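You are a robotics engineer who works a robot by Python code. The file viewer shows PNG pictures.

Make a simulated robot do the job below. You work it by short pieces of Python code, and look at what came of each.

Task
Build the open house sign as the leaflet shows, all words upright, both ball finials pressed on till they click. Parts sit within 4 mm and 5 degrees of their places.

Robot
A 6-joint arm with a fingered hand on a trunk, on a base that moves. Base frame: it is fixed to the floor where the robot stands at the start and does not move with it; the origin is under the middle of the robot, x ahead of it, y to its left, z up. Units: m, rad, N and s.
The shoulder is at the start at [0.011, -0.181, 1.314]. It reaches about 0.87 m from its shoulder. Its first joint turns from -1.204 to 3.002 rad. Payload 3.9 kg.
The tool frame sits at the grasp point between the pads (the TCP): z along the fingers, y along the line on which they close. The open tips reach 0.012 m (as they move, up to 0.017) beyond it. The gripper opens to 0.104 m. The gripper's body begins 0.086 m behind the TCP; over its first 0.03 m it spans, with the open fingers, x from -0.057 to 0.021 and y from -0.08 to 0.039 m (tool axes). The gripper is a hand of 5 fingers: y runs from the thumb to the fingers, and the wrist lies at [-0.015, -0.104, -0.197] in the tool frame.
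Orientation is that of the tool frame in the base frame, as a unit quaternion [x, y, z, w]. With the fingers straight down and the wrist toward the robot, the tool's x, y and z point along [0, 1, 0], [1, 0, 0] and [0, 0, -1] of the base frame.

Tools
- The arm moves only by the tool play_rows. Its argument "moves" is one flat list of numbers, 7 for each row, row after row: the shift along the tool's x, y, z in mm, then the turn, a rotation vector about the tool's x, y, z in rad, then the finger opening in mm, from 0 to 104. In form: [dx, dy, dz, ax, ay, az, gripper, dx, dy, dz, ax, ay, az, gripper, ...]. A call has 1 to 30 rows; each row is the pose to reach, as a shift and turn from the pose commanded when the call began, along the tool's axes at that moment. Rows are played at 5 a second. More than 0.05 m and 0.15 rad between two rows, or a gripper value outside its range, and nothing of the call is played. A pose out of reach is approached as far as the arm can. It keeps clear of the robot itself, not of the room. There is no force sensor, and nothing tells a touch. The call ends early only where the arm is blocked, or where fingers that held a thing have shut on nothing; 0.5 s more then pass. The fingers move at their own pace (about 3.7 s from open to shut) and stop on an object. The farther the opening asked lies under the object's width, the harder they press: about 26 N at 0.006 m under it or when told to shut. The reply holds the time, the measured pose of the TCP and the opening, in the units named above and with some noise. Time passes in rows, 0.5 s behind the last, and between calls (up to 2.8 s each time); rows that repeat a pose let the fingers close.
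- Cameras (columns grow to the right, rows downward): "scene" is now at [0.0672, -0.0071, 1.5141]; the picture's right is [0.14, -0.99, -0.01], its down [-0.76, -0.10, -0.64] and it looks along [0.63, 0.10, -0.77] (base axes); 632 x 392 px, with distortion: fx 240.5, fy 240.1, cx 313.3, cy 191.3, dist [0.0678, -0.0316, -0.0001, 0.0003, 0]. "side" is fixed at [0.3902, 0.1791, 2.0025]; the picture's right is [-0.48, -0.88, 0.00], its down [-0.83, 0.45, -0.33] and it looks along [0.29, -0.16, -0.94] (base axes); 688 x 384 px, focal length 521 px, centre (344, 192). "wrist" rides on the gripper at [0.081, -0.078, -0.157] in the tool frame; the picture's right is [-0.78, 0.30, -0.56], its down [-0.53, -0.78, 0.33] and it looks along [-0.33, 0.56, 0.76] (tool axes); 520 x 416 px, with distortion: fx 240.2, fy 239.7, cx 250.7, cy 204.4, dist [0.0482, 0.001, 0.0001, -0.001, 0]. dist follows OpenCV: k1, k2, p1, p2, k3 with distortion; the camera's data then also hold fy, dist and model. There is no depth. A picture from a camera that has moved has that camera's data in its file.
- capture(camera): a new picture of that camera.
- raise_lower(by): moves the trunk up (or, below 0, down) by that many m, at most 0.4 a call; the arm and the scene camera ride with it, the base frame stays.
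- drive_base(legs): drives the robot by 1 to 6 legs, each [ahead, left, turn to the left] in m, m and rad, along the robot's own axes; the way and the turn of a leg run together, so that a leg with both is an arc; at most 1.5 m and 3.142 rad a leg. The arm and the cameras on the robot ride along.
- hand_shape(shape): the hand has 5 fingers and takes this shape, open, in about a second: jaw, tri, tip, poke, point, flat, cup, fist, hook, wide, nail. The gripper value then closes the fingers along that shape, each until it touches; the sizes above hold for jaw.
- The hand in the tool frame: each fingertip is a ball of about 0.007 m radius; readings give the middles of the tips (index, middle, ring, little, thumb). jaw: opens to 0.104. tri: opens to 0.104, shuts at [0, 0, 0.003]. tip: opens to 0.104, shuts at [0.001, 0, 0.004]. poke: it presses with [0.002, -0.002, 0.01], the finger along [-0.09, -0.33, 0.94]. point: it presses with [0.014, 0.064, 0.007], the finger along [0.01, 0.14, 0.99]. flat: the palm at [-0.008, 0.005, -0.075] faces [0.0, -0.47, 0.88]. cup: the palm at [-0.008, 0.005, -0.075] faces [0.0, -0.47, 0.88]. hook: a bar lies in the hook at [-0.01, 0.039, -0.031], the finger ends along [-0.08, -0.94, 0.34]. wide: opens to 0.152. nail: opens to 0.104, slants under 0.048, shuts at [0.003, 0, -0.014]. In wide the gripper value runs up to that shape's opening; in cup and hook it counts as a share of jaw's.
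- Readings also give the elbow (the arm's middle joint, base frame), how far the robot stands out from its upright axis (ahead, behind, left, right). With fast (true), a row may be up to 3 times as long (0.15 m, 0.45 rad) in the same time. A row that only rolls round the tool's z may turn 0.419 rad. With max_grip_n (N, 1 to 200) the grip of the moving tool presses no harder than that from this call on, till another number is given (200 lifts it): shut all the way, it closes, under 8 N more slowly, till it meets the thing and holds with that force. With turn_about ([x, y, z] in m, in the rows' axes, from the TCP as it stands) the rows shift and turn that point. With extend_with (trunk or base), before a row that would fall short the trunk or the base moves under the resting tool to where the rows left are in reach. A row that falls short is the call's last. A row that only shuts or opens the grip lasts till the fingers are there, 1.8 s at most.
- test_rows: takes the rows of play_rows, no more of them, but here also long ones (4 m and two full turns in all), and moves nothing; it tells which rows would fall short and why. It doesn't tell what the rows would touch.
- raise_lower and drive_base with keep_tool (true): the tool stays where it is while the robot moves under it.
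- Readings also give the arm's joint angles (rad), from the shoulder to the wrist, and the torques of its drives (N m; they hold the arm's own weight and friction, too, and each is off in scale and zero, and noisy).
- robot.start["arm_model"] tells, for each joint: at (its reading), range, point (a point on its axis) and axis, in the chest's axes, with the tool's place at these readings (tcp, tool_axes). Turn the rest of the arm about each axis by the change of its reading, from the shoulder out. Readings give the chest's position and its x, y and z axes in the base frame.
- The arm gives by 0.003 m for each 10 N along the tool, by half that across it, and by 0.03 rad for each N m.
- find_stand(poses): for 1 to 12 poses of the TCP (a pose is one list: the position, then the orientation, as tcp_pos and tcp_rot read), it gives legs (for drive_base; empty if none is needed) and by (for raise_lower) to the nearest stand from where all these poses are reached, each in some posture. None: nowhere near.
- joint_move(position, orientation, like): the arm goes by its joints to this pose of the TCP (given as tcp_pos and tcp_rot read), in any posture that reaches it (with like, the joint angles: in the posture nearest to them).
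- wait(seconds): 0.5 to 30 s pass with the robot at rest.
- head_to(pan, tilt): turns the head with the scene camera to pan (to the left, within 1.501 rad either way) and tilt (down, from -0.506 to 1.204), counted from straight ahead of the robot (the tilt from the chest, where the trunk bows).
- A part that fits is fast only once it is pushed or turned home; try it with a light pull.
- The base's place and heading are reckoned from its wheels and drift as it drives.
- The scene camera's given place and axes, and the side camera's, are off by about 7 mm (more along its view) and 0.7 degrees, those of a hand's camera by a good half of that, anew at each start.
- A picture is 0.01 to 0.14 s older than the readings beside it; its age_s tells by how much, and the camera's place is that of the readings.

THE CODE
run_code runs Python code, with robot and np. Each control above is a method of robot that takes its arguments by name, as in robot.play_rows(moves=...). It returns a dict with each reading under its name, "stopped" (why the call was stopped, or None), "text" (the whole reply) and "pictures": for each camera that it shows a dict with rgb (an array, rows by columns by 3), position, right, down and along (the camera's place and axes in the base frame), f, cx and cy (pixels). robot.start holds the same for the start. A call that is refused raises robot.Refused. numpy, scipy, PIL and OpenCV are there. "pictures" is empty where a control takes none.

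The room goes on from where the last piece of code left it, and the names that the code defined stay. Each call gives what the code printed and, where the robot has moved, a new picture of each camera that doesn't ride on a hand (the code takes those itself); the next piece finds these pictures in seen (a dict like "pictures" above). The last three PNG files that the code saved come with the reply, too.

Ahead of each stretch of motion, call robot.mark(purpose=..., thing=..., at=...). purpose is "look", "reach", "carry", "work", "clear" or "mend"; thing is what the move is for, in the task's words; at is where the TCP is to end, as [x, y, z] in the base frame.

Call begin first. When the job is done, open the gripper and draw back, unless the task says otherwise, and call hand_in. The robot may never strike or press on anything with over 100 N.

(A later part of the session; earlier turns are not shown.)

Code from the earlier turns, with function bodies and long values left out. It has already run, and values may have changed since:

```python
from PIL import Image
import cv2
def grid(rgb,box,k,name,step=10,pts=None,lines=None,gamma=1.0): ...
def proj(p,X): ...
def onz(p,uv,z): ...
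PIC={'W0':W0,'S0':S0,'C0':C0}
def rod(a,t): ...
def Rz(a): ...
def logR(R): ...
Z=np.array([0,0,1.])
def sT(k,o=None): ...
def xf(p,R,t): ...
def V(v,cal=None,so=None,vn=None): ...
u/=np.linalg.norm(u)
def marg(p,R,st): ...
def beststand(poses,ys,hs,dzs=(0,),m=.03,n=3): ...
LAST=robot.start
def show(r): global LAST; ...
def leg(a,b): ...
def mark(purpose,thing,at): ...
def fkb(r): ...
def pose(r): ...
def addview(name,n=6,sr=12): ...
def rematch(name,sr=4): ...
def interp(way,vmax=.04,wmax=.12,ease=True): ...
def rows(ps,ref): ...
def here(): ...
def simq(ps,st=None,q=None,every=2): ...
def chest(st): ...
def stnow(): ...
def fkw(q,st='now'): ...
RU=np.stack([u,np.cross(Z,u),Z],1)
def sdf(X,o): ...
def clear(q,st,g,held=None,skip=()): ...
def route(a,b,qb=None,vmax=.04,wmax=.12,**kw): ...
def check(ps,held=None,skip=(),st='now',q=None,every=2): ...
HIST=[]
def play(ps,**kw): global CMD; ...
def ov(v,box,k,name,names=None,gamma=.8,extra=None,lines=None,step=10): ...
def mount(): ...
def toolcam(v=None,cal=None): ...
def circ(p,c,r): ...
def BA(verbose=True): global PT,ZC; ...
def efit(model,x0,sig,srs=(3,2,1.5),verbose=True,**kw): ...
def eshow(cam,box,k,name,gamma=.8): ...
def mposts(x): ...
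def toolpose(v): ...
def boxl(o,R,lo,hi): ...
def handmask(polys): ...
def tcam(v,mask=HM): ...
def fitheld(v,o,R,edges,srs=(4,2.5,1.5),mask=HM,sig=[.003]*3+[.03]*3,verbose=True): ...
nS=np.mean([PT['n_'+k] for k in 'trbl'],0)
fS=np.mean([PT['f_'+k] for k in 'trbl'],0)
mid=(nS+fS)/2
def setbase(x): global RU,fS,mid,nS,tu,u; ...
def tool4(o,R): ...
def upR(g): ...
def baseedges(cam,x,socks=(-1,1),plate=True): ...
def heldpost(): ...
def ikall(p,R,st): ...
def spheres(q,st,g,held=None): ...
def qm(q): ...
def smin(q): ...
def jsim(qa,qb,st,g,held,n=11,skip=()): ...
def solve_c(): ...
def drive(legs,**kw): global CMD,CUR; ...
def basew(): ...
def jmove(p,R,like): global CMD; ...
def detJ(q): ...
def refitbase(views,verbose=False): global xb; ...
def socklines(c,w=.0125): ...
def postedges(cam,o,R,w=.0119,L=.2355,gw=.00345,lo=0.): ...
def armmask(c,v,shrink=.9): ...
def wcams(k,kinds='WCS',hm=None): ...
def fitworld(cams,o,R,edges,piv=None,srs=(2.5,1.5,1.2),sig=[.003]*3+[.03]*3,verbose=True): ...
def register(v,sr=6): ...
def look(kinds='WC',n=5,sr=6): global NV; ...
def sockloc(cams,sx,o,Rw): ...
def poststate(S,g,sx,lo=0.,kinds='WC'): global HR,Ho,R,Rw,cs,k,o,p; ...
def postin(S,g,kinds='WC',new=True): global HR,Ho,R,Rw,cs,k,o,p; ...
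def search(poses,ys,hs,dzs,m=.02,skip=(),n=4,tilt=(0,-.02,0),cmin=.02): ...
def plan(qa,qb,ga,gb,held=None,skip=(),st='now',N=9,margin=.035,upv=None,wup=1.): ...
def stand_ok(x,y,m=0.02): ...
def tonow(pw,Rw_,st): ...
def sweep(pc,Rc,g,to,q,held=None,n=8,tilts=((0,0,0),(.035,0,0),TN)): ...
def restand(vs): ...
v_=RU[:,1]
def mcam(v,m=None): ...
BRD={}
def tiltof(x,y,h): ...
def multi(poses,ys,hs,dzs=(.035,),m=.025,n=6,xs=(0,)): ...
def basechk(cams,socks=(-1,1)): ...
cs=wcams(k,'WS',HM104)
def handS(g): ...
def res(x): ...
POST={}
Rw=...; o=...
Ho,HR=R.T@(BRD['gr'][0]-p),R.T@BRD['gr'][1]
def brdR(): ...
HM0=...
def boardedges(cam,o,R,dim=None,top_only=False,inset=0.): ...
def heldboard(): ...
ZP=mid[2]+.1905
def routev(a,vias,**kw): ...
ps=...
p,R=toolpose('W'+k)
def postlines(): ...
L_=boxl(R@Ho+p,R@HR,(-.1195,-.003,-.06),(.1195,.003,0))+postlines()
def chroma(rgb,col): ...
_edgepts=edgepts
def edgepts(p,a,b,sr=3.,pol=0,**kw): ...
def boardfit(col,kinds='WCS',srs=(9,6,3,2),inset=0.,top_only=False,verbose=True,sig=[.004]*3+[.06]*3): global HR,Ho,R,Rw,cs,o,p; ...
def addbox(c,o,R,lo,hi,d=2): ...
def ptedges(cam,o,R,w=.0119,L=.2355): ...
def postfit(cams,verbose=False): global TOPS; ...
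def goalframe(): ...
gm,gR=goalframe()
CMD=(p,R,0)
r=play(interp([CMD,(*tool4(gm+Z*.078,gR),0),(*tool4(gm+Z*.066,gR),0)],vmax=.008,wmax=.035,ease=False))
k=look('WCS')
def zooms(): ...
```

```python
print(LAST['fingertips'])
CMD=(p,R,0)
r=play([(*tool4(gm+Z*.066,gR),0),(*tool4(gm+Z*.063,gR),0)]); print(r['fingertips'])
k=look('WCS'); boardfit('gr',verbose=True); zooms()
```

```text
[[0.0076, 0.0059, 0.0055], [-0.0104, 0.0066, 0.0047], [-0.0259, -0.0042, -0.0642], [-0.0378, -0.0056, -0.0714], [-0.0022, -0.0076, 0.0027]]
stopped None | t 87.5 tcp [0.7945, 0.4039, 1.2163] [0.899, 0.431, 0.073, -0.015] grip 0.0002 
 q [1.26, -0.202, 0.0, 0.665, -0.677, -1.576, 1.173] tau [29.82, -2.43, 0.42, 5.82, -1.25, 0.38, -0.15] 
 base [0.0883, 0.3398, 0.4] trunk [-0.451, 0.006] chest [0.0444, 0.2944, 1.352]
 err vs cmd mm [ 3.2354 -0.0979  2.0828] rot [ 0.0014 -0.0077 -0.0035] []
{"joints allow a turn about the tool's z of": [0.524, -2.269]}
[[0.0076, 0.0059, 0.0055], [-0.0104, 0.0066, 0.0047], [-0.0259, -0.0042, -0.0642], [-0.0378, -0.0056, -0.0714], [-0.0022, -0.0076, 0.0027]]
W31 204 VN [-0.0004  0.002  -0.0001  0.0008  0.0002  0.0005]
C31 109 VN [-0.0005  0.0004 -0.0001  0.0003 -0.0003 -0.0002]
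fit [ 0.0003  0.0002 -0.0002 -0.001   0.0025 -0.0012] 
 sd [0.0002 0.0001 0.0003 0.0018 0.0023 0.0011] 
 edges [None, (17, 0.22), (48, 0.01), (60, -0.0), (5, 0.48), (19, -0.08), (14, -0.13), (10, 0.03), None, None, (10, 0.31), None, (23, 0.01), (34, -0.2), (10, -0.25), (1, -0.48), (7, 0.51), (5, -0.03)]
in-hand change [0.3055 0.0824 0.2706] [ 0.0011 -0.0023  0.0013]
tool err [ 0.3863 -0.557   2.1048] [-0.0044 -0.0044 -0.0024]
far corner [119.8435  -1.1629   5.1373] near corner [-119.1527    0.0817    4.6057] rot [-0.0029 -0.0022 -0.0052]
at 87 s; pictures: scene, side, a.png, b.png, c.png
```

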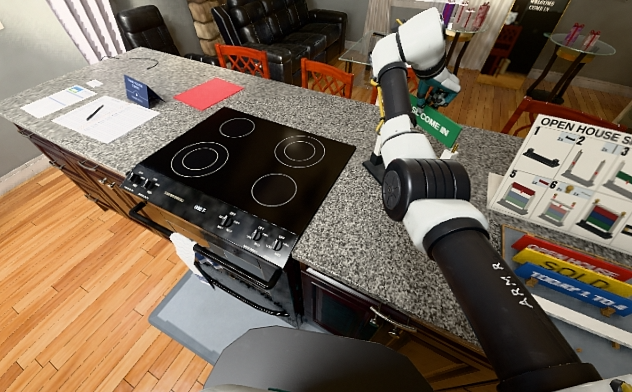

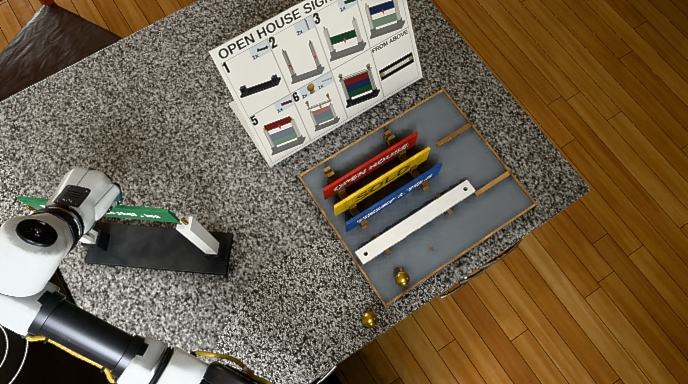

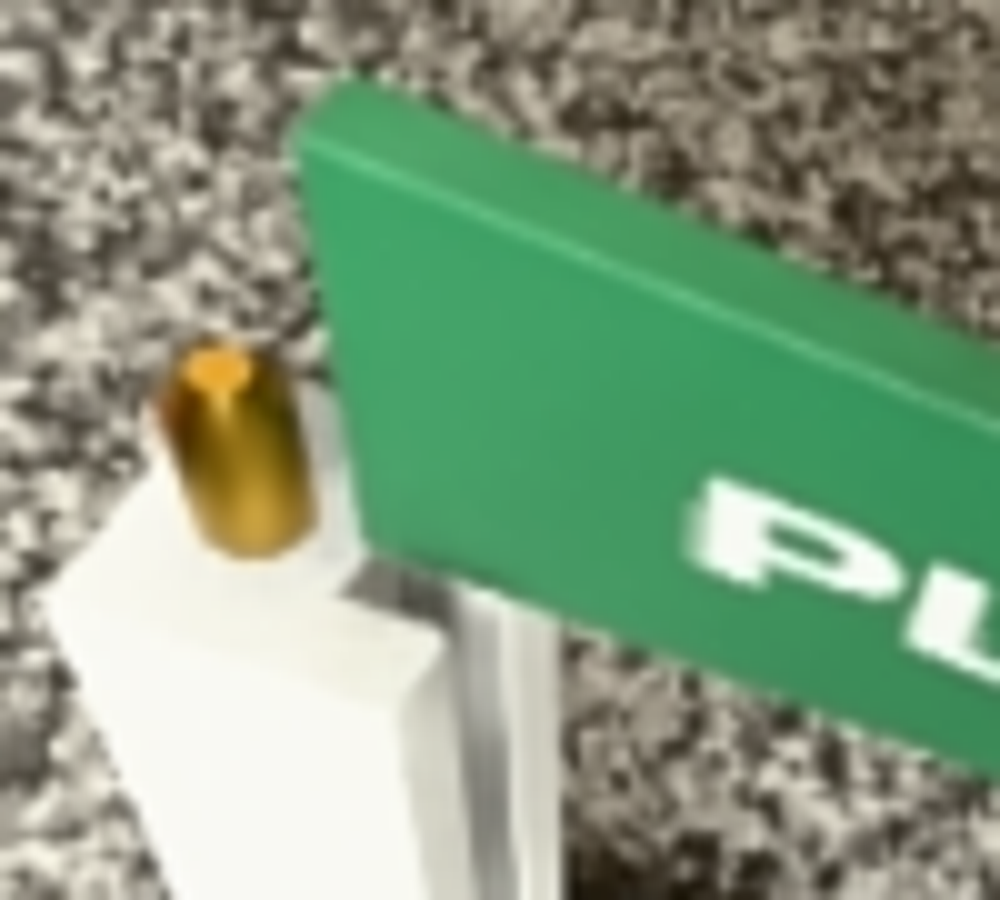

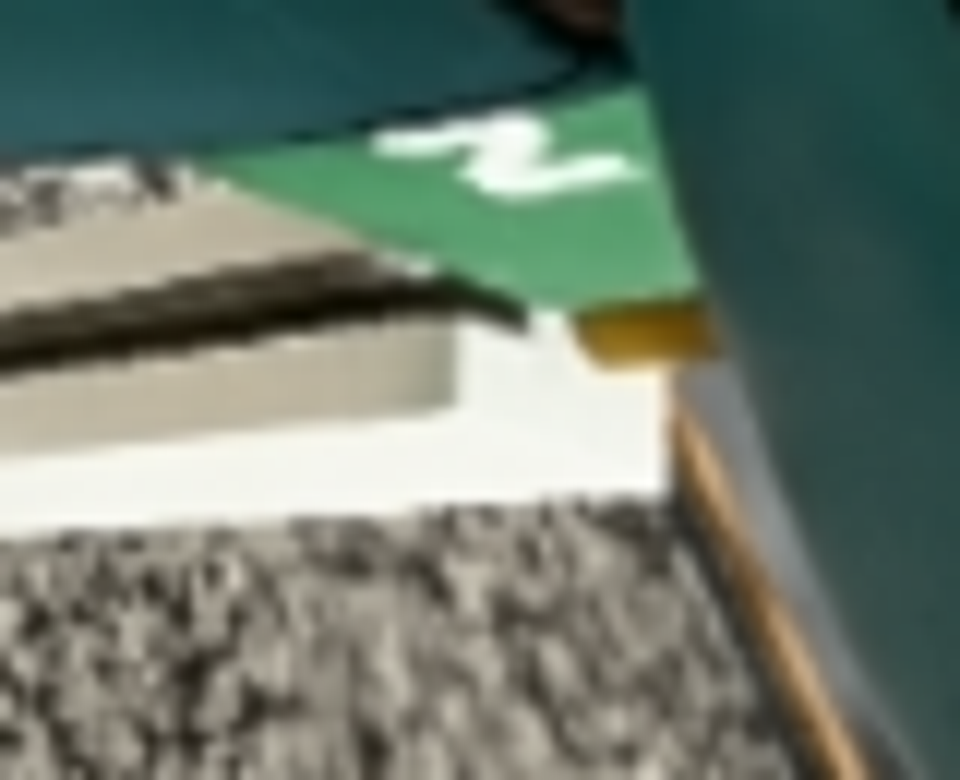

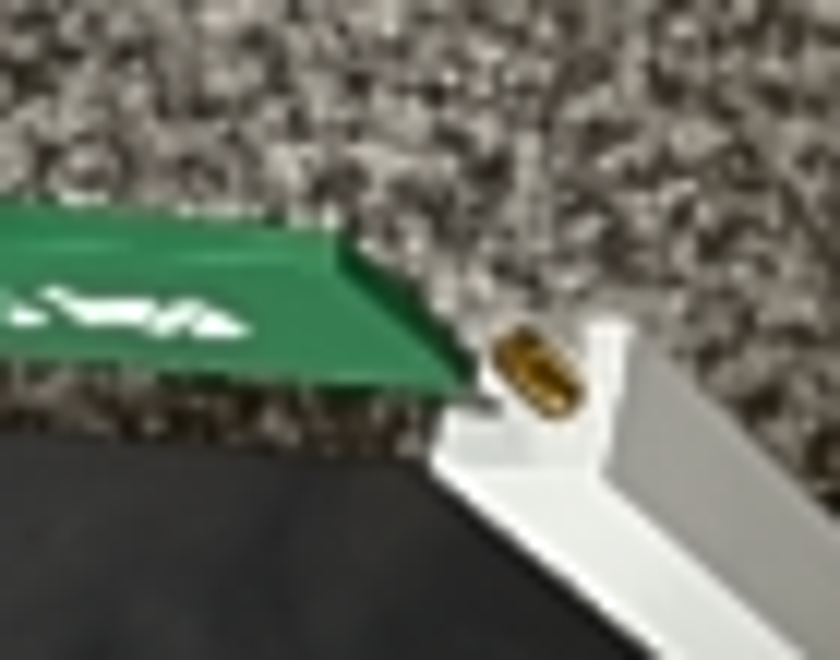

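```python
def lips():
    """near lip of each groove against the board's near lower edge, in the hand camera's picture (mm across)"""
    c=dict(cs[0]); c['img']=None; out=[]
    for nm,sg in (('F',1),('N',-1)):
        T_=TOPS[nm]; a=T_+v_*.0035-u*sg*.003; b=T_+v_*.0035+u*sg*.004
        q=edgepts(c,a,b,sr=1.5,ds=1); X=onz(c,q,T_[2]) if len(q) else np.full((1,3),np.nan)
        out.append(np.median((X-mid)@v_)*1000-3.5)
    print('groove centres by lips',np.round(out,2)); return out
postfit([addbox(c,o,Rw,(-.12,-.003,-.06),(.12,.003,0)) for c in (cs[0],cs[2])]); lips()
gm,gR=goalframe(); CMD=(p,R,0)
r=play([(*tool4(gm+Z*.063,gR),0),(*tool4(gm+Z*.0612,gR),0)])
k=look('WCS'); boardfit('gr',verbose=False); zooms()
```

```text
F [ -0.5178   0.8774 -44.7703] [0.004  0.0004 0.0338] groove top [116.7226  -0.3248   0.2306]
N [ -0.1      0.2307 -45.2756] [-0.0008 -0.0015 -0.003 ] groove top [-117.5812    0.3884   -0.2637]
groove centres by lips [0.88 0.52]
stopped None | t 88.3 tcp [0.7934, 0.4022, 1.2129] [0.899, 0.431, 0.072, -0.015] grip 0.0002 
 q [1.25, -0.202, 0.0, 0.672, -0.679, -1.574, 1.173] tau [31.19, -1.65, 0.37, 6.16, -1.17, 0.3, -0.23] 
 base [0.0883, 0.3398, 0.4] trunk [-0.451, 0.006] chest [0.0444, 0.2943, 1.352]
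 err vs cmd mm [ 2.1989 -1.4949  0.2544] rot [-0.0004 -0.0035 -0.0032] []
{"joints allow a turn about the tool's z of": [0.524, -2.269]}
W32 210 VN [ 0.      0.0012 -0.0002  0.002  -0.0001  0.0021]
C32 109 VN [-0.0004  0.0006 -0.0001  0.0005 -0.0003 -0.0002]
in-hand change [ 0.4721 -0.4833  0.0972] [-0.0078  0.0077 -0.0939]
tool err [ 0.2056 -0.1594 -0.3601] [-0.0025 -0.0006 -0.0014]
far corner [119.6024   9.3881   1.1025] near corner [-118.4804  -11.5227    0.5161] rot [-0.0238 -0.0035  0.0876]
at 88 s; pictures: scene, side, a.png, b.png, c.png
```

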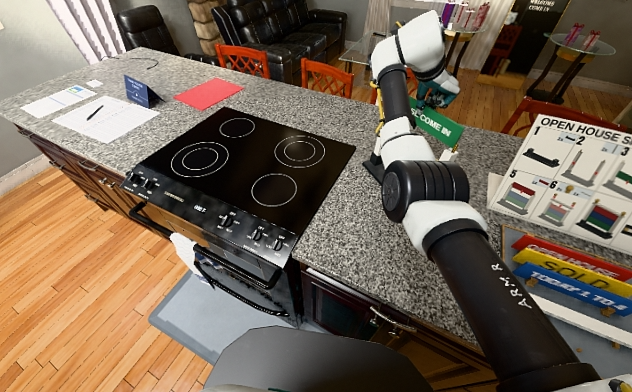

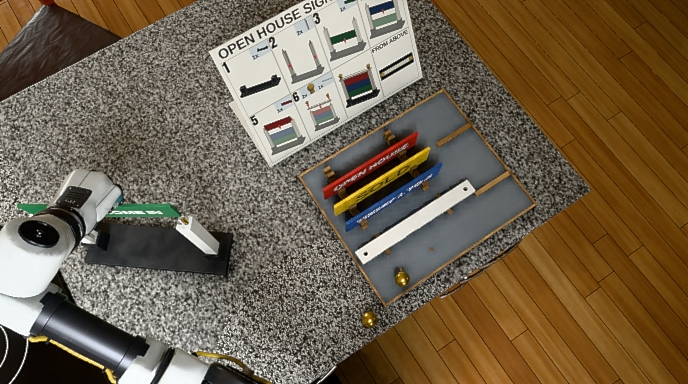

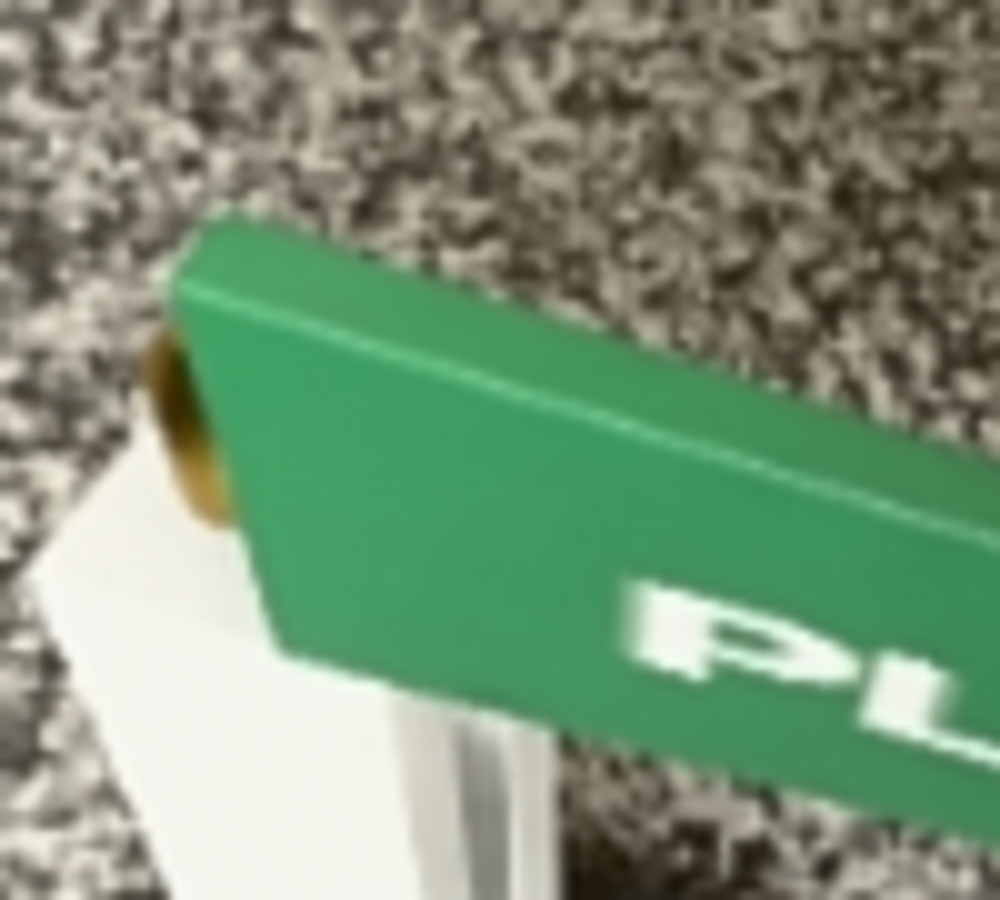

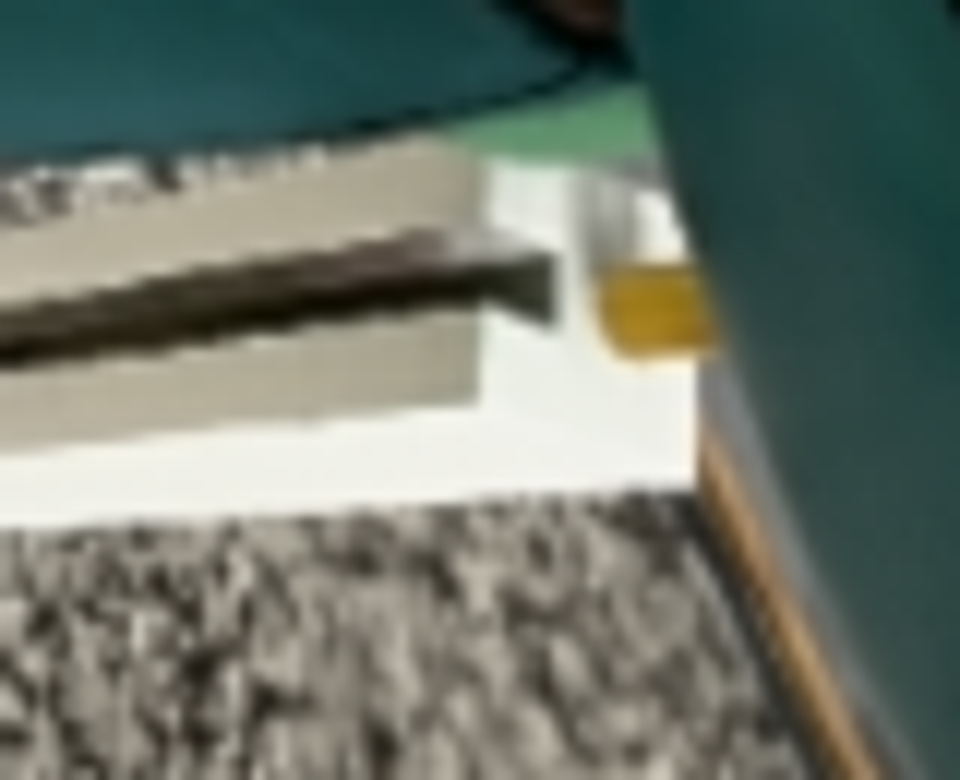

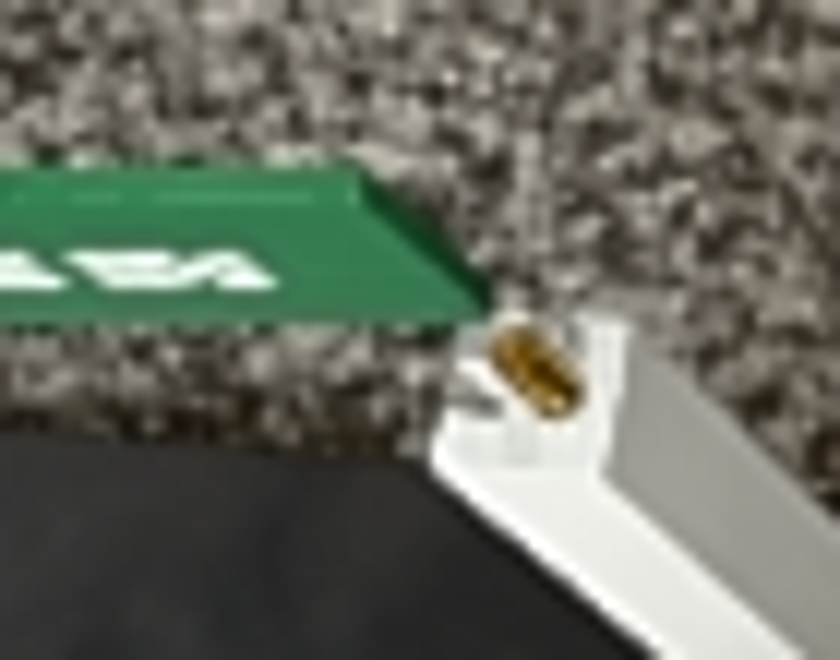

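```python
for h in HIST[-7:]: print(h[2]['clock'],h[2]['grip_width'],[h[2]['fingertips'][i] for i in (0,1,4)])
a=np.concatenate([PIC['W%d'%i]['rgb'][180:300,200:330] for i in (27,29,31,32)],1); Image.fromarray(a).resize((a.shape[1]*3,a.shape[0]*3),Image.BICUBIC).save('a.png')
k=look('WCS'); boardfit('gr',verbose=False)
print([ (i,np.abs(robot.capture(camera='wrist')['pictures']['wrist']['rgb'].astype(float)-PIC['W32']['rgb'])[150:300,60:230].mean().round(2)) for i in range(3)])
```

```text
76.8 0.0182 [[0.009, 0.0163, 0.0041], [-0.0095, 0.0159, 0.0033], [-0.0004, -0.0158, 0.0024]]
79.8 0.0002 [[0.0102, 0.0063, 0.0053], [-0.0104, 0.0071, 0.0035], [-0.0003, -0.0079, 0.0036]]
81.8 0.0002 [[0.0078, 0.0067, 0.0055], [-0.0104, 0.0071, 0.0035], [-0.0015, -0.0079, 0.0032]]
85.4 0.0002 [[0.0076, 0.0059, 0.0055], [-0.0104, 0.0066, 0.0047], [-0.0022, -0.0076, 0.0027]]
86.8 0.0002 [[0.0076, 0.0059, 0.0055], [-0.0104, 0.0066, 0.0047], [-0.0022, -0.0076, 0.0027]]
87.5 0.0002 [[0.0076, 0.0059, 0.0055], [-0.0104, 0.0066, 0.0047], [-0.0022, -0.0076, 0.0027]]
88.3 0.0002 [[0.0081, 0.0043, 0.0045], [-0.0061, 0.0076, 0.0037], [-0.0022, -0.0076, 0.0027]]
W33 210 VN [ 0.      0.0012 -0.0002  0.002  -0.0001  0.0021]
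C33 109 VN [-0.0004  0.0006 -0.0001  0.0005 -0.0003 -0.0002]
in-hand change [-0.0069 -0.0079  0.0071] [-0.0001  0.0003 -0.0001]
tool err [ 0.2049 -0.1558 -0.362 ] [-0.0026 -0.0006 -0.0014]
far corner [119.611    9.4104   1.1228] near corner [-118.4685  -11.5362    0.4761] rot [-0.024  -0.0038  0.0877]
[(0, np.float64(6.81)), (1, np.float64(6.33)), (2, np.float64(7.94))]
at 88 s; pictures: a.png
```

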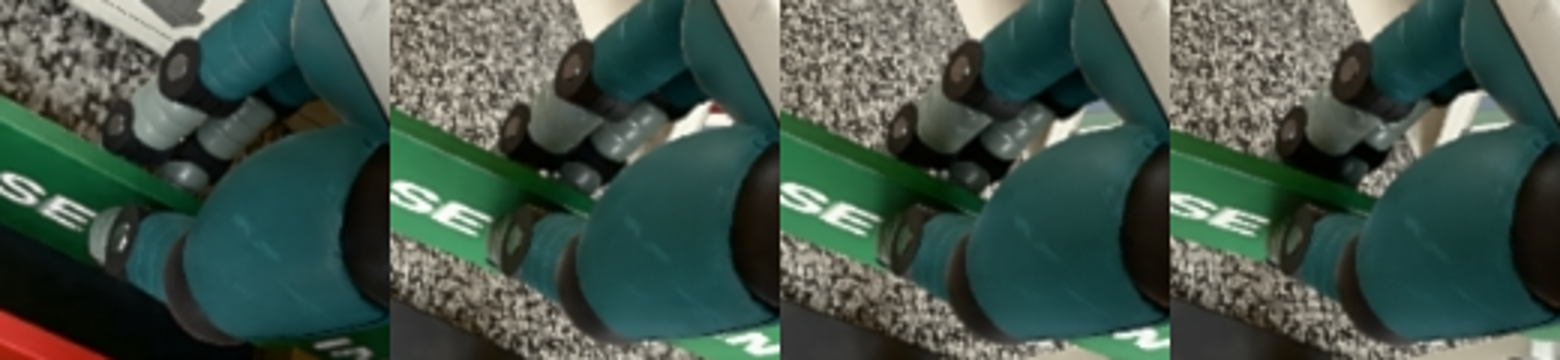

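```python
def goal2(f,n):
    F_=mid+u*.117+v_*f/1000; N_=mid-u*.1175+v_*n/1000; d=F_-N_; return np.r_[((F_+N_)/2)[:2],ZP],Rz(np.arctan2(d[1],d[0]))
gm,gR=goal2(.25,.35); CMD=(p,R,0)
mark('mend','green board',tool4(gm+Z*.062,gR)[0])
r=play(interp([CMD,(*tool4(gm+Z*.0625,gR),0)],wmax=.035,ease=False)); print([r['fingertips'][i] for i in (0,1,4)])
k=look('WCS'); boardfit('gr',verbose=False); zooms()
```

```text
stopped None | t 90.0 tcp [0.7932, 0.4019, 1.2169] [0.916, 0.394, 0.067, -0.02] grip 0.0002 
 q [1.312, -0.201, 0.0, 0.562, -0.677, -1.593, 1.271] tau [30.84, -1.25, 0.48, 5.64, -1.17, 0.32, -0.15] 
 base [0.0883, 0.3398, 0.4] trunk [-0.451, 0.006] chest [0.0444, 0.2943, 1.352]
 err vs cmd mm [ 2.2231 -1.4203  2.9193] rot [-0.0005 -0.0061  0.0059] []
{"joints allow a turn about the tool's z of": [0.349, -2.443]}
[[0.0081, 0.0043, 0.0045], [-0.0066, 0.0086, 0.0035], [-0.002, -0.0064, 0.0034]]
W34 216 VN [ 0.0005  0.0022 -0.0012 -0.0002 -0.0005 -0.0001]
C34 107 VN [-0.0005  0.0004 -0.0001  0.0003 -0.0002 -0.0001]
in-hand change [-0.2048  1.3176  0.303 ] [ 0.0255 -0.0136 -0.0482]
tool err [ 0.0215 -0.8417  2.4256] [-0.0034 -0.0015  0.0076]
far corner [118.0664   6.2086   3.5587] near corner [-120.5181   -7.7157    5.6894] rot [0.0174 0.0094 0.0582]
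at 90 s; pictures: scene, side, a.png, b.png, c.png
```

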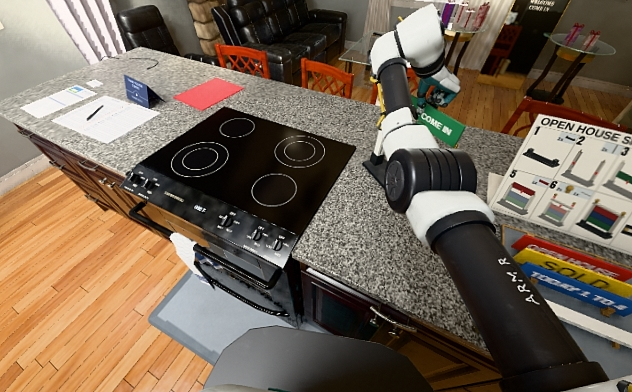

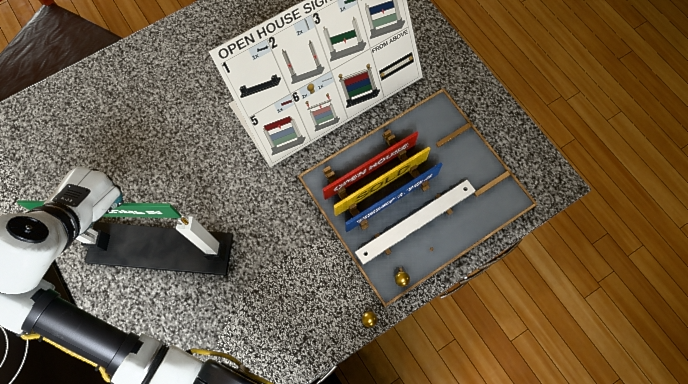

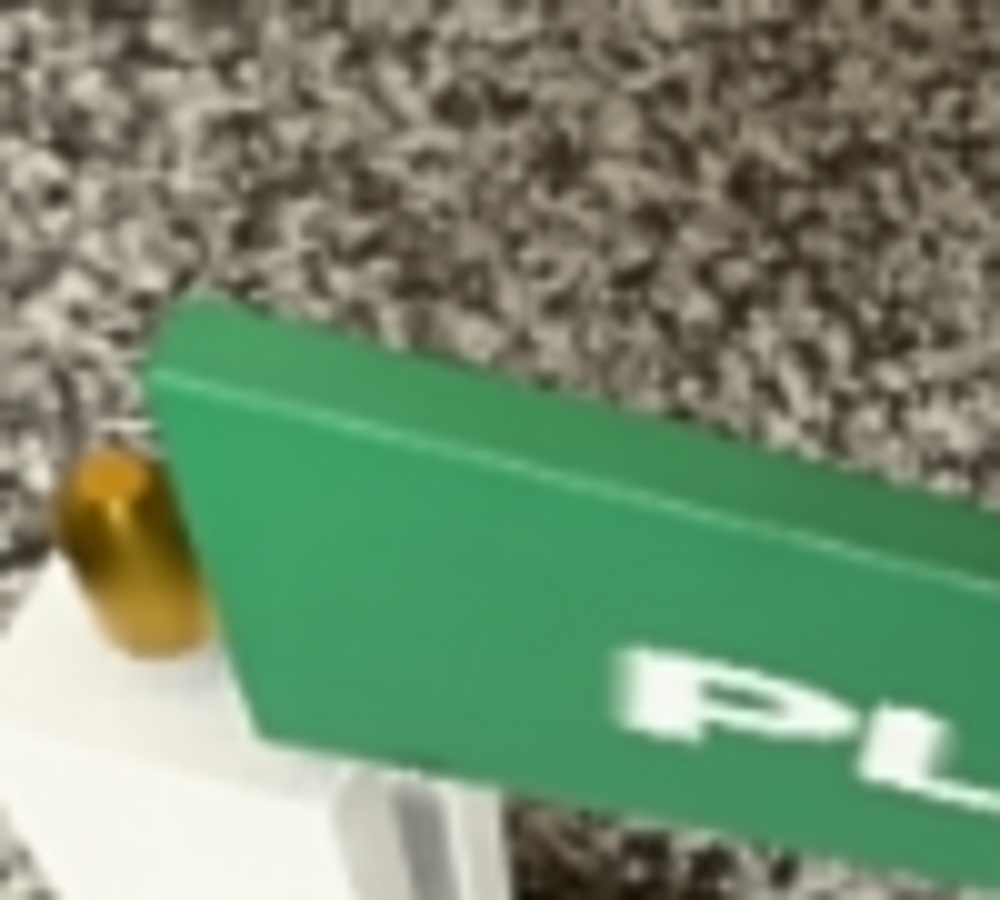

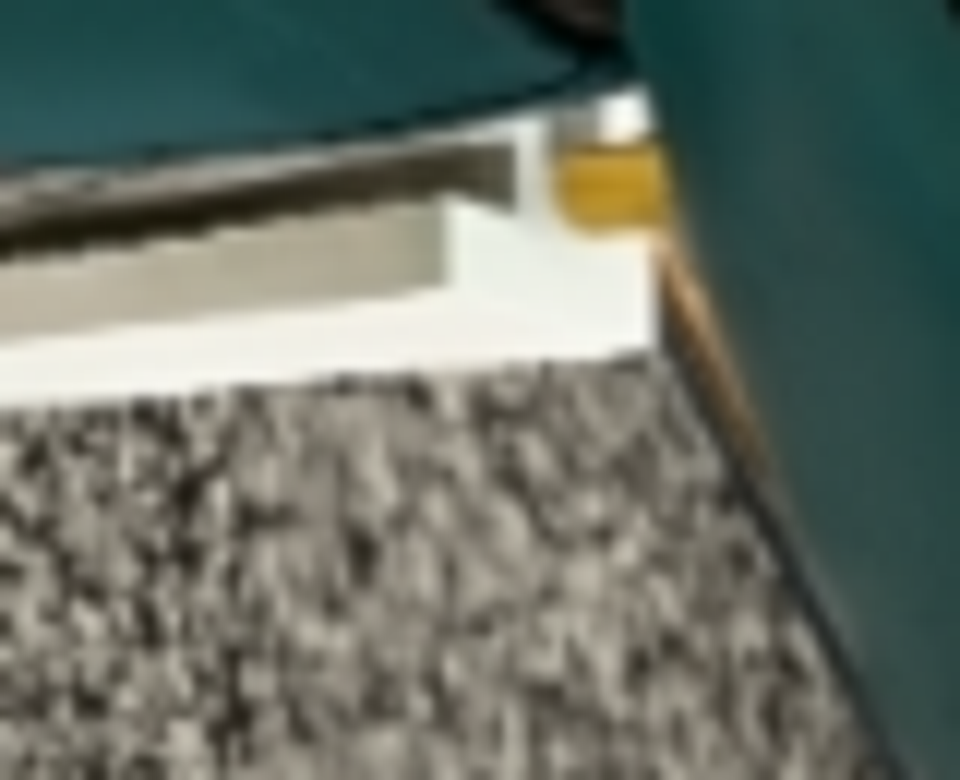

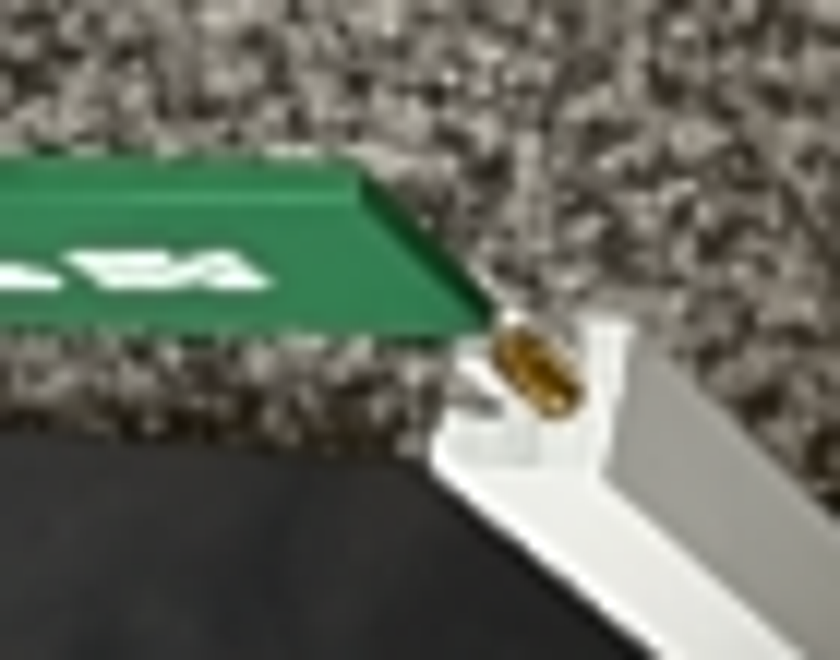

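```python
def corners():
    return (o+Rw@[.1195,0,-.06]-gm)@gR*1000,(o+Rw@[-.1195,0,-.06]-gm)@gR*1000
def step(col,g=0,**kw):
    global CMD,k,r
    f,n=corners(); e=max(abs(f[1]),abs(n[1])); h=min(f[2],n[2]); CMD=(p,R,g)
    if e<2.0 and h<6:
        hs=[max(h,1.0),-1.5,-4.5] if e>.4 else [-1,-4.5]; ps=[(*tool4(gm+Z*(.06+x/1000),gR),g) for x in hs]; print('DIP')
    else:
        ps=interp([CMD,(*tool4(gm+Z*.062,gR),g)],vmax=.008,wmax=.035,ease=False); print('ALIGN')
    r=play(ps,**kw); print([r['fingertips'][i] for i in (0,1,4)])
    k=look('WCS'); boardfit(col,verbose=False); return e<2.0 and h<6
for i in range(2):
    if step('gr'): break
    f,n=corners()
    if max(abs(f[1]),abs(n[1]))>=2: break
zooms()
```

```text
ALIGN
stopped None | t 90.8 tcp [0.7908, 0.4037, 1.2152] [0.927, 0.367, 0.074, -0.015] grip 0.0002 
 q [1.316, -0.211, 0.0, 0.534, -0.707, -1.599, 1.344] tau [30.13, -1.81, 0.42, 6.15, -1.21, 0.31, -0.19] 
 base [0.0883, 0.3399, 0.4] trunk [-0.451, 0.006] chest [0.0443, 0.2945, 1.352]
 err vs cmd mm [ 0.2452 -0.574   1.3966] rot [ 0.0017  0.003  -0.0022] []
{"joints allow a turn about the tool's z of": [0.349, -2.443]}
[[0.0099, 0.0064, 0.0058], [-0.0092, 0.0061, 0.0025], [0.0027, -0.0082, 0.0032]]
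W35 197 VN [ 0.0011  0.0002 -0.0006  0.0001 -0.0004  0.0002]
C35 116 VN [-0.0005  0.0004 -0.0001  0.0003 -0.0002 -0.0001]
in-hand change [  9.6015 -17.1531  -7.7563] [-0.2229  0.1317  0.0855]
tool err [-0.1257  0.1542  0.7221] [ 0.0031 -0.0006 -0.0004]
far corner [134.2048 -10.7731  24.8689] near corner [-102.3493   14.0088    1.4383] rot [-0.2294 -0.086  -0.1149]
at 91 s; pictures: scene, side, a.png, b.png, c.png
```

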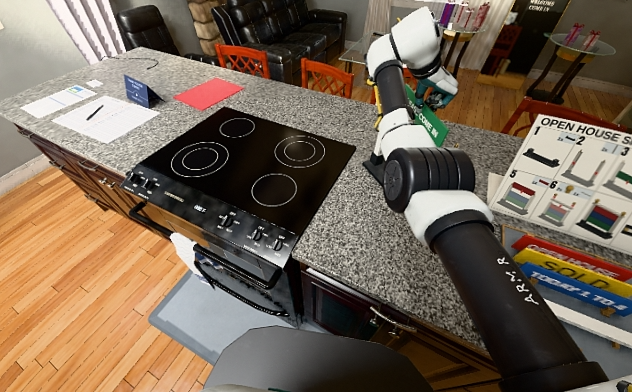

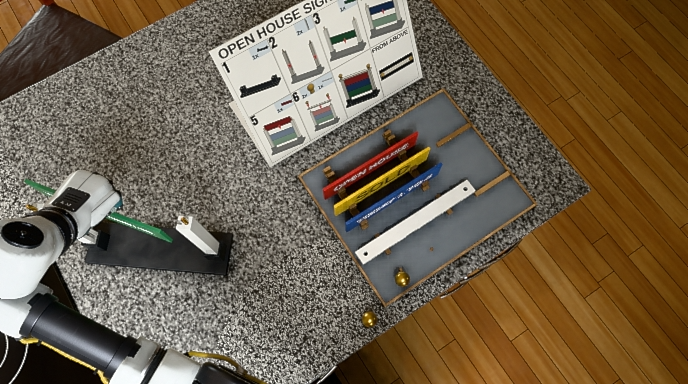

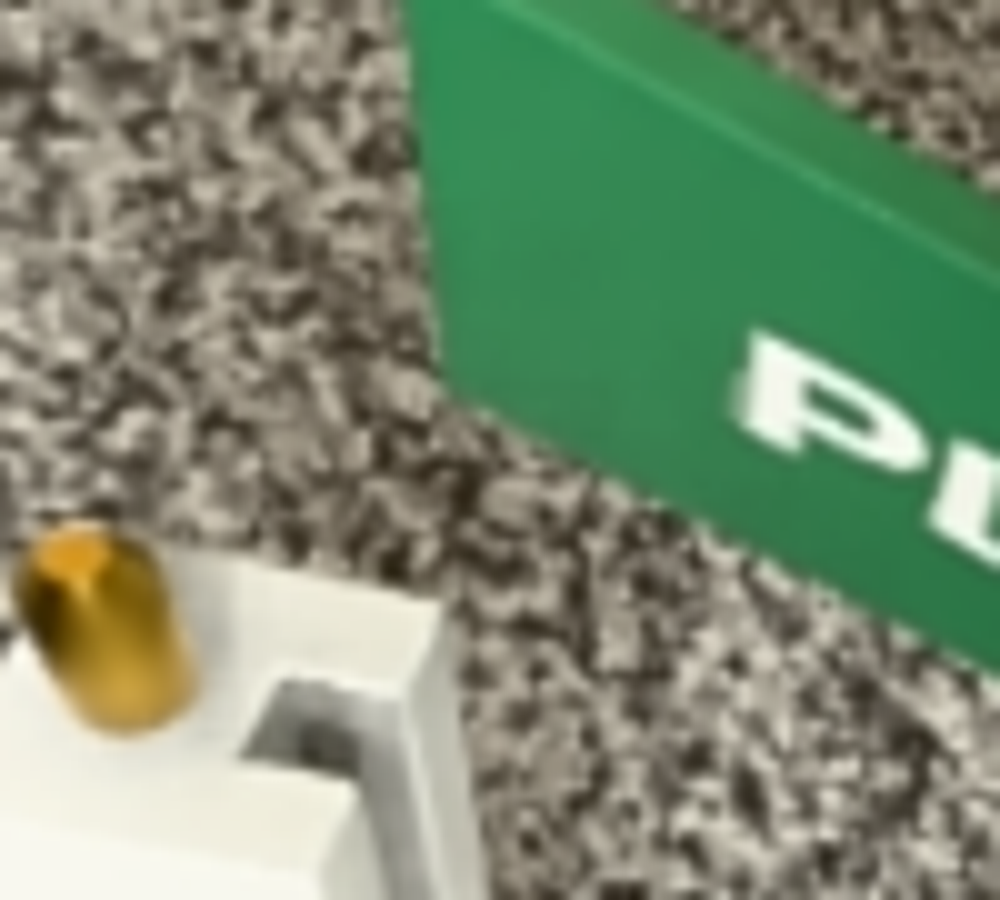

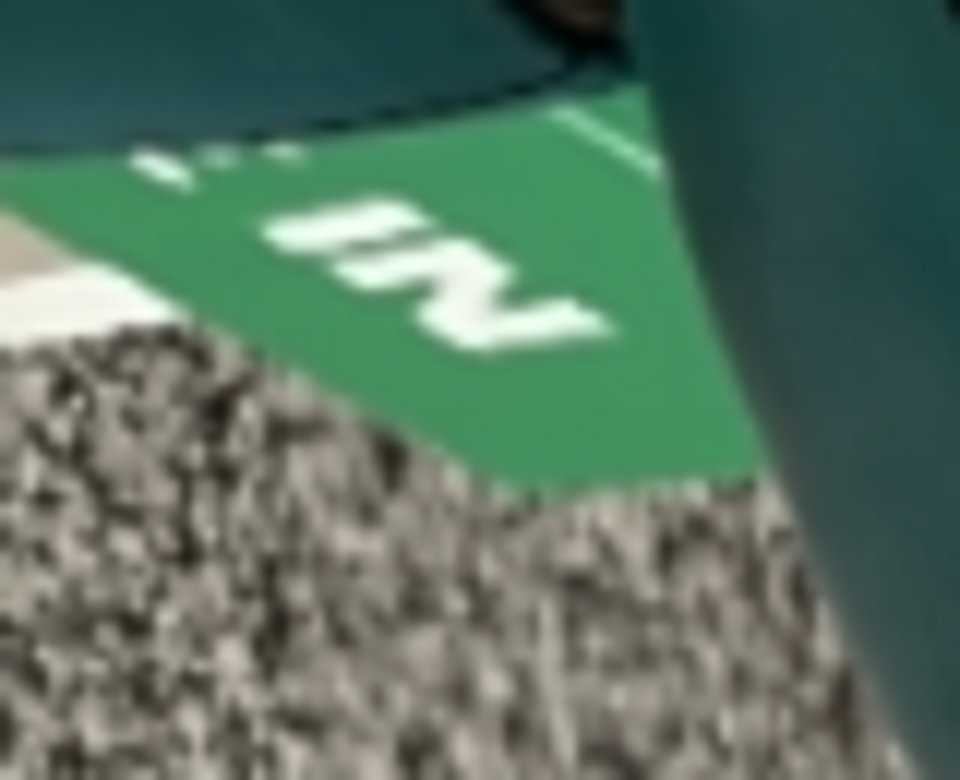

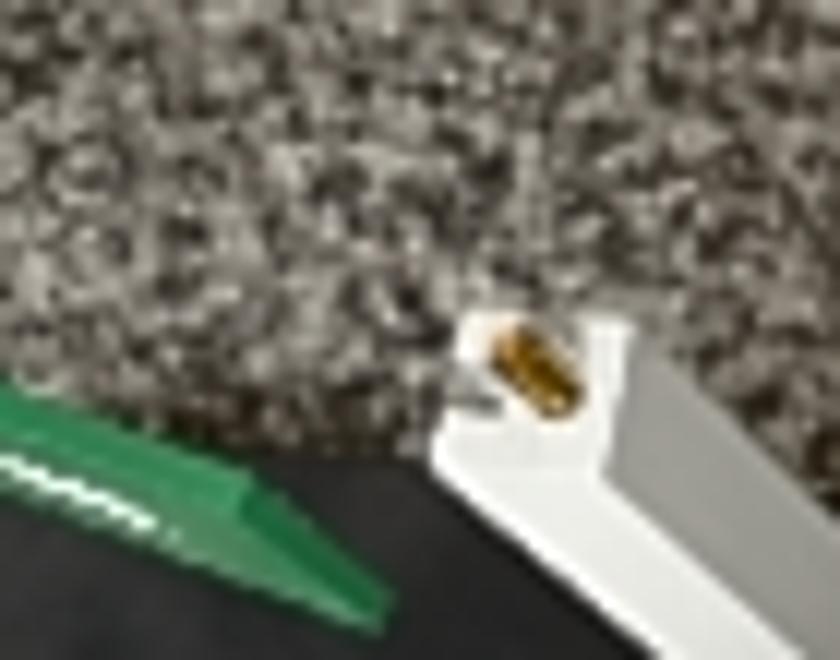

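```python
p27,R27=toolpose('W27'); Ho0,HR0=R27.T@(BRD['gr'][0]-p27),R27.T@BRD['gr'][1]
def boardinit(col,Hb,Rb):
    """coarse search for the turn in the fingers by the board's colour in the hand camera's picture"""
    global Ho,HR
    c=toolcam('W'+k); ch=chroma(c['rgb'],col); sc=np.clip((ch-35)/20,-1,1); sc[HM0]=0; best=(-1e9,)
    for a in np.arange(-.35,.351,.02):
        for b in np.arange(-.15,.151,.05):
            dR=rod(Rb[:,2],a)@rod(Rb[:,0],b); m=np.zeros(ch.shape,np.uint8)
            P_=proj(c,np.array([e for l in boxl(dR@Hb,dR@Rb,(-.1195,-.003,-.06),(.1195,.003,0)) for e in l]))
            cv2.fillConvexPoly(m,cv2.convexHull(P_.round().astype(np.int32)),1); s_=sc[m>0].sum()
            if s_>best[0]: best=(s_,a,b,dR)
    print('coarse',np.round(best[1:3],2)); Ho,HR=best[3]@Hb,best[3]@Rb
boardinit('gr',Ho0,HR0); boardfit('gr',srs=(5,3,2,2)); eshow(cs[0],(40,120,400,380),3,'a.png')
for h in HIST[:14]: print(h[2]['clock'],h[1][2],h[2]['grip_width'],[h[2]['fingertips'][i] for i in (0,1,2,4)])
```

```text
coarse [-0.05  0.05]
fit [ 0.0024  0.0014  0.0005 -0.0133 -0.0083  0.0002] 
 sd [0.0002 0.0001 0.0002 0.0011 0.0019 0.0007] 
 edges [None, (30, 0.07), (49, -0.0), (60, 0.02), (10, 0.06), (20, -0.04), (11, -0.09), None, (3, -0.54), None, (9, 0.31), None, (23, 0.1), (28, -0.69), (13, -0.16), None, (7, -0.09), (11, -0.04)]
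in-hand change [ 2.7733  0.3866 -0.0623] [-0.0151 -0.003  -0.0026]
tool err [-0.1257  0.1542  0.7221] [ 0.0031 -0.0006 -0.0004]
far corner [117.834  -29.5631   4.9365] near corner [-112.584    33.886     3.2764] rot [ 0.0114 -0.0086 -0.2687]
6.7 36.0 0.0359 [[0.006, 0.0253, 0.0044], [-0.0109, 0.0245, 0.0041], [-0.0278, 0.0243, 0.0003], [0.0007, -0.0257, 0.0035]]
8.9 31.0 0.0312 [[0.0057, 0.0229, 0.0043], [-0.0106, 0.0225, 0.0044], [-0.0264, 0.0239, 0.0009], [-0.0001, -0.0234, 0.0039]]
10.5 31 0.0312 [[0.0057, 0.0229, 0.0043], [-0.0106, 0.0225, 0.0044], [-0.0264, 0.0239, 0.0009], [-0.0001, -0.0234, 0.0039]]
11.4 16 0.0216 [[0.0056, 0.0176, 0.0035], [-0.011, 0.0178, 0.0043], [-0.0272, 0.0166, 0.0012], [0.0017, -0.0169, 0.0018]]
16.5 16.0 0.0195 [[0.0051, 0.0176, 0.0034], [-0.0111, 0.0157, 0.0047], [-0.0273, 0.0146, 0.0001], [-0.0005, -0.017, 0.0027]]
21.9 16.0 0.0198 [[0.0056, 0.0166, 0.0027], [-0.0104, 0.0157, 0.0029], [-0.0273, 0.0146, 0.0001], [-0.0005, -0.017, 0.0027]]
25.6 16.0 0.0196 [[0.0059, 0.0165, 0.003], [-0.0104, 0.0157, 0.0032], [-0.0275, 0.0141, 0.0007], [-0.0005, -0.017, 0.0027]]
26.5 16 0.019 [[0.0049, 0.0173, 0.0033], [-0.0115, 0.0167, 0.0026], [-0.0275, 0.0141, 0.0007], [0.0002, -0.0181, 0.0036]]
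27.7 16 0.0192 [[0.0049, 0.0173, 0.0033], [-0.0106, 0.0167, 0.0034], [-0.0284, 0.0142, 0.0004], [0.0002, -0.0181, 0.0036]]
29.2 16 0.0192 [[0.0061, 0.0169, 0.0035], [-0.0106, 0.0167, 0.0034], [-0.0273, 0.0141, 0.0005], [0.0002, -0.0163, 0.0031]]
30.9 16 0.0192 [[0.0058, 0.0169, 0.0038], [-0.0106, 0.0167, 0.0034], [-0.0273, 0.0148, 0.0005], [0.0012, -0.0175, 0.0028]]
33.1 42 0.0402 [[0.0058, 0.0282, 0.0039], [-0.0109, 0.0282, 0.0046], [-0.0284, 0.0277, 0.001], [-0.0003, -0.029, 0.0028]]
41.1 40.0 0.0401 [[0.0058, 0.0282, 0.0039], [-0.011, 0.0264, 0.0039], [-0.0284, 0.0277, 0.001], [0.0001, -0.028, 0.0026]]
47.5 36.0 0.0357 [[0.0058, 0.025, 0.004], [-0.0116, 0.025, 0.0038], [-0.0282, 0.0256, 0.0009], [0.0005, -0.026, 0.0028]]
at 91 s; pictures: a.png
```

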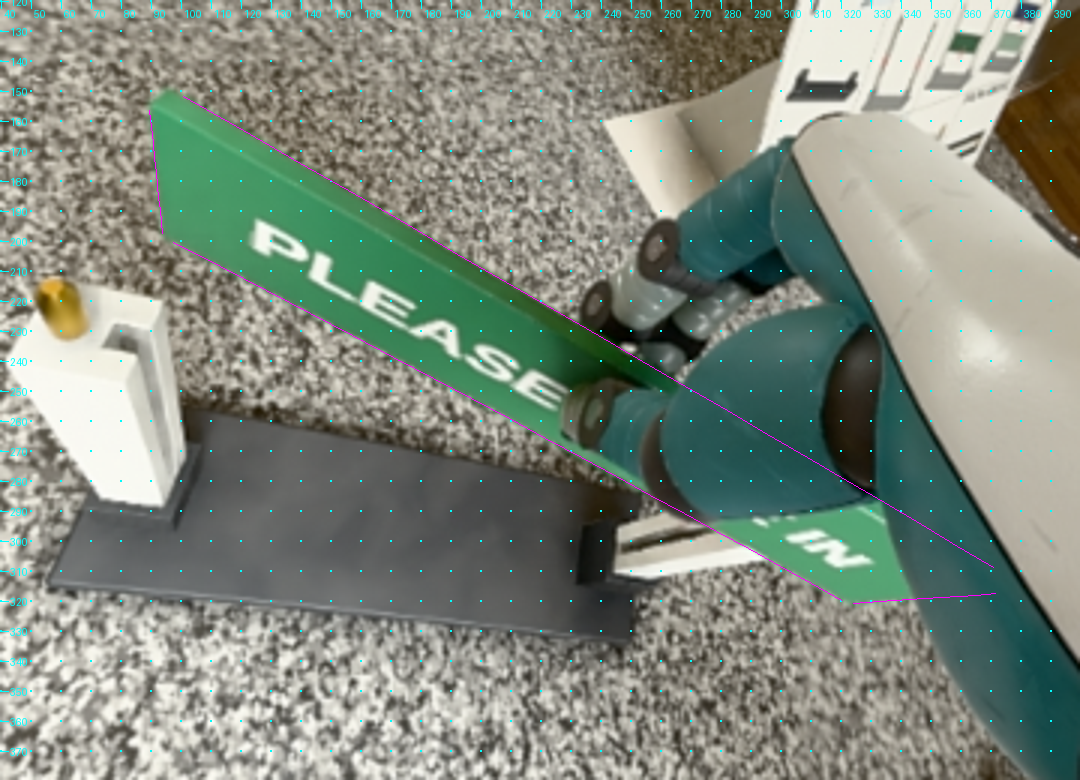

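```python
CMD=(p,R,0)
r=play(interp([CMD,(*tool4(gm+Z*.065,gR),0)],wmax=.09,ease=False)); print([r['fingertips'][i] for i in (0,1,4)])
k=look('WCS'); boardinit('gr',Ho0,HR0); boardfit('gr',srs=(5,3,2,2),verbose=False)
f,n=corners(); print(f,n)
if max(abs(f[1]),abs(n[1]))<14:
    CMD=(p,R,0)
    r=play([(*tool4(gm+Z*.064,gR),0),(*tool4(gm+Z*.0625,gR),0)],max_grip_n=10); print([r['fingertips'][i] for i in (0,1,4)])
    k=look('WCS'); boardinit('gr',Ho0,HR0); boardfit('gr',srs=(5,3,2,2),verbose=False)
eshow(cs[0],(40,120,400,380),3,'a.png')
```

```text
stopped None | t 92.7 tcp [0.7921, 0.4013, 1.2164] [0.871, 0.485, 0.072, -0.016] grip 0.0002 
 q [1.203, -0.192, 0.0, 0.794, -0.634, -1.562, 1.019] tau [30.11, -2.37, 0.42, 5.89, -1.08, 0.42, -0.1] 
 base [0.0883, 0.3398, 0.4] trunk [-0.451, 0.006] chest [0.0443, 0.2943, 1.352]
 err vs cmd mm [ 1.7158 -0.3249  0.9622] rot [-0.0022 -0.0025 -0.0091] []
{"joints allow a turn about the tool's z of": [0.698, -2.269]}
[[0.0073, 0.0068, 0.0048], [-0.0083, 0.005, 0.0026], [0.004, -0.0078, 0.0034]]
W36 187 VN [ 0.0009  0.0021 -0.0017 -0.0003 -0.0019  0.0007]
C36 114 VN [-0.0004  0.0005 -0.0001  0.0004 -0.0003 -0.0001]
coarse [-0.19  0.05]
in-hand change [ 4.9527  0.7645 -0.296 ] [ 0.002  -0.021   0.0048]
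tool err [-0.1043 -0.5189 -0.0418] [-0.0019  0.0017 -0.0063]
far corner [119.263  -17.3575   3.6926] near corner [-116.9428   18.9006    7.3214] rot [ 0.0139  0.0142 -0.1524]
[119.5205 -17.6065   3.6926] [-116.7007   18.5509    7.3214]
at 93 s; pictures: scene, side, a.png
```

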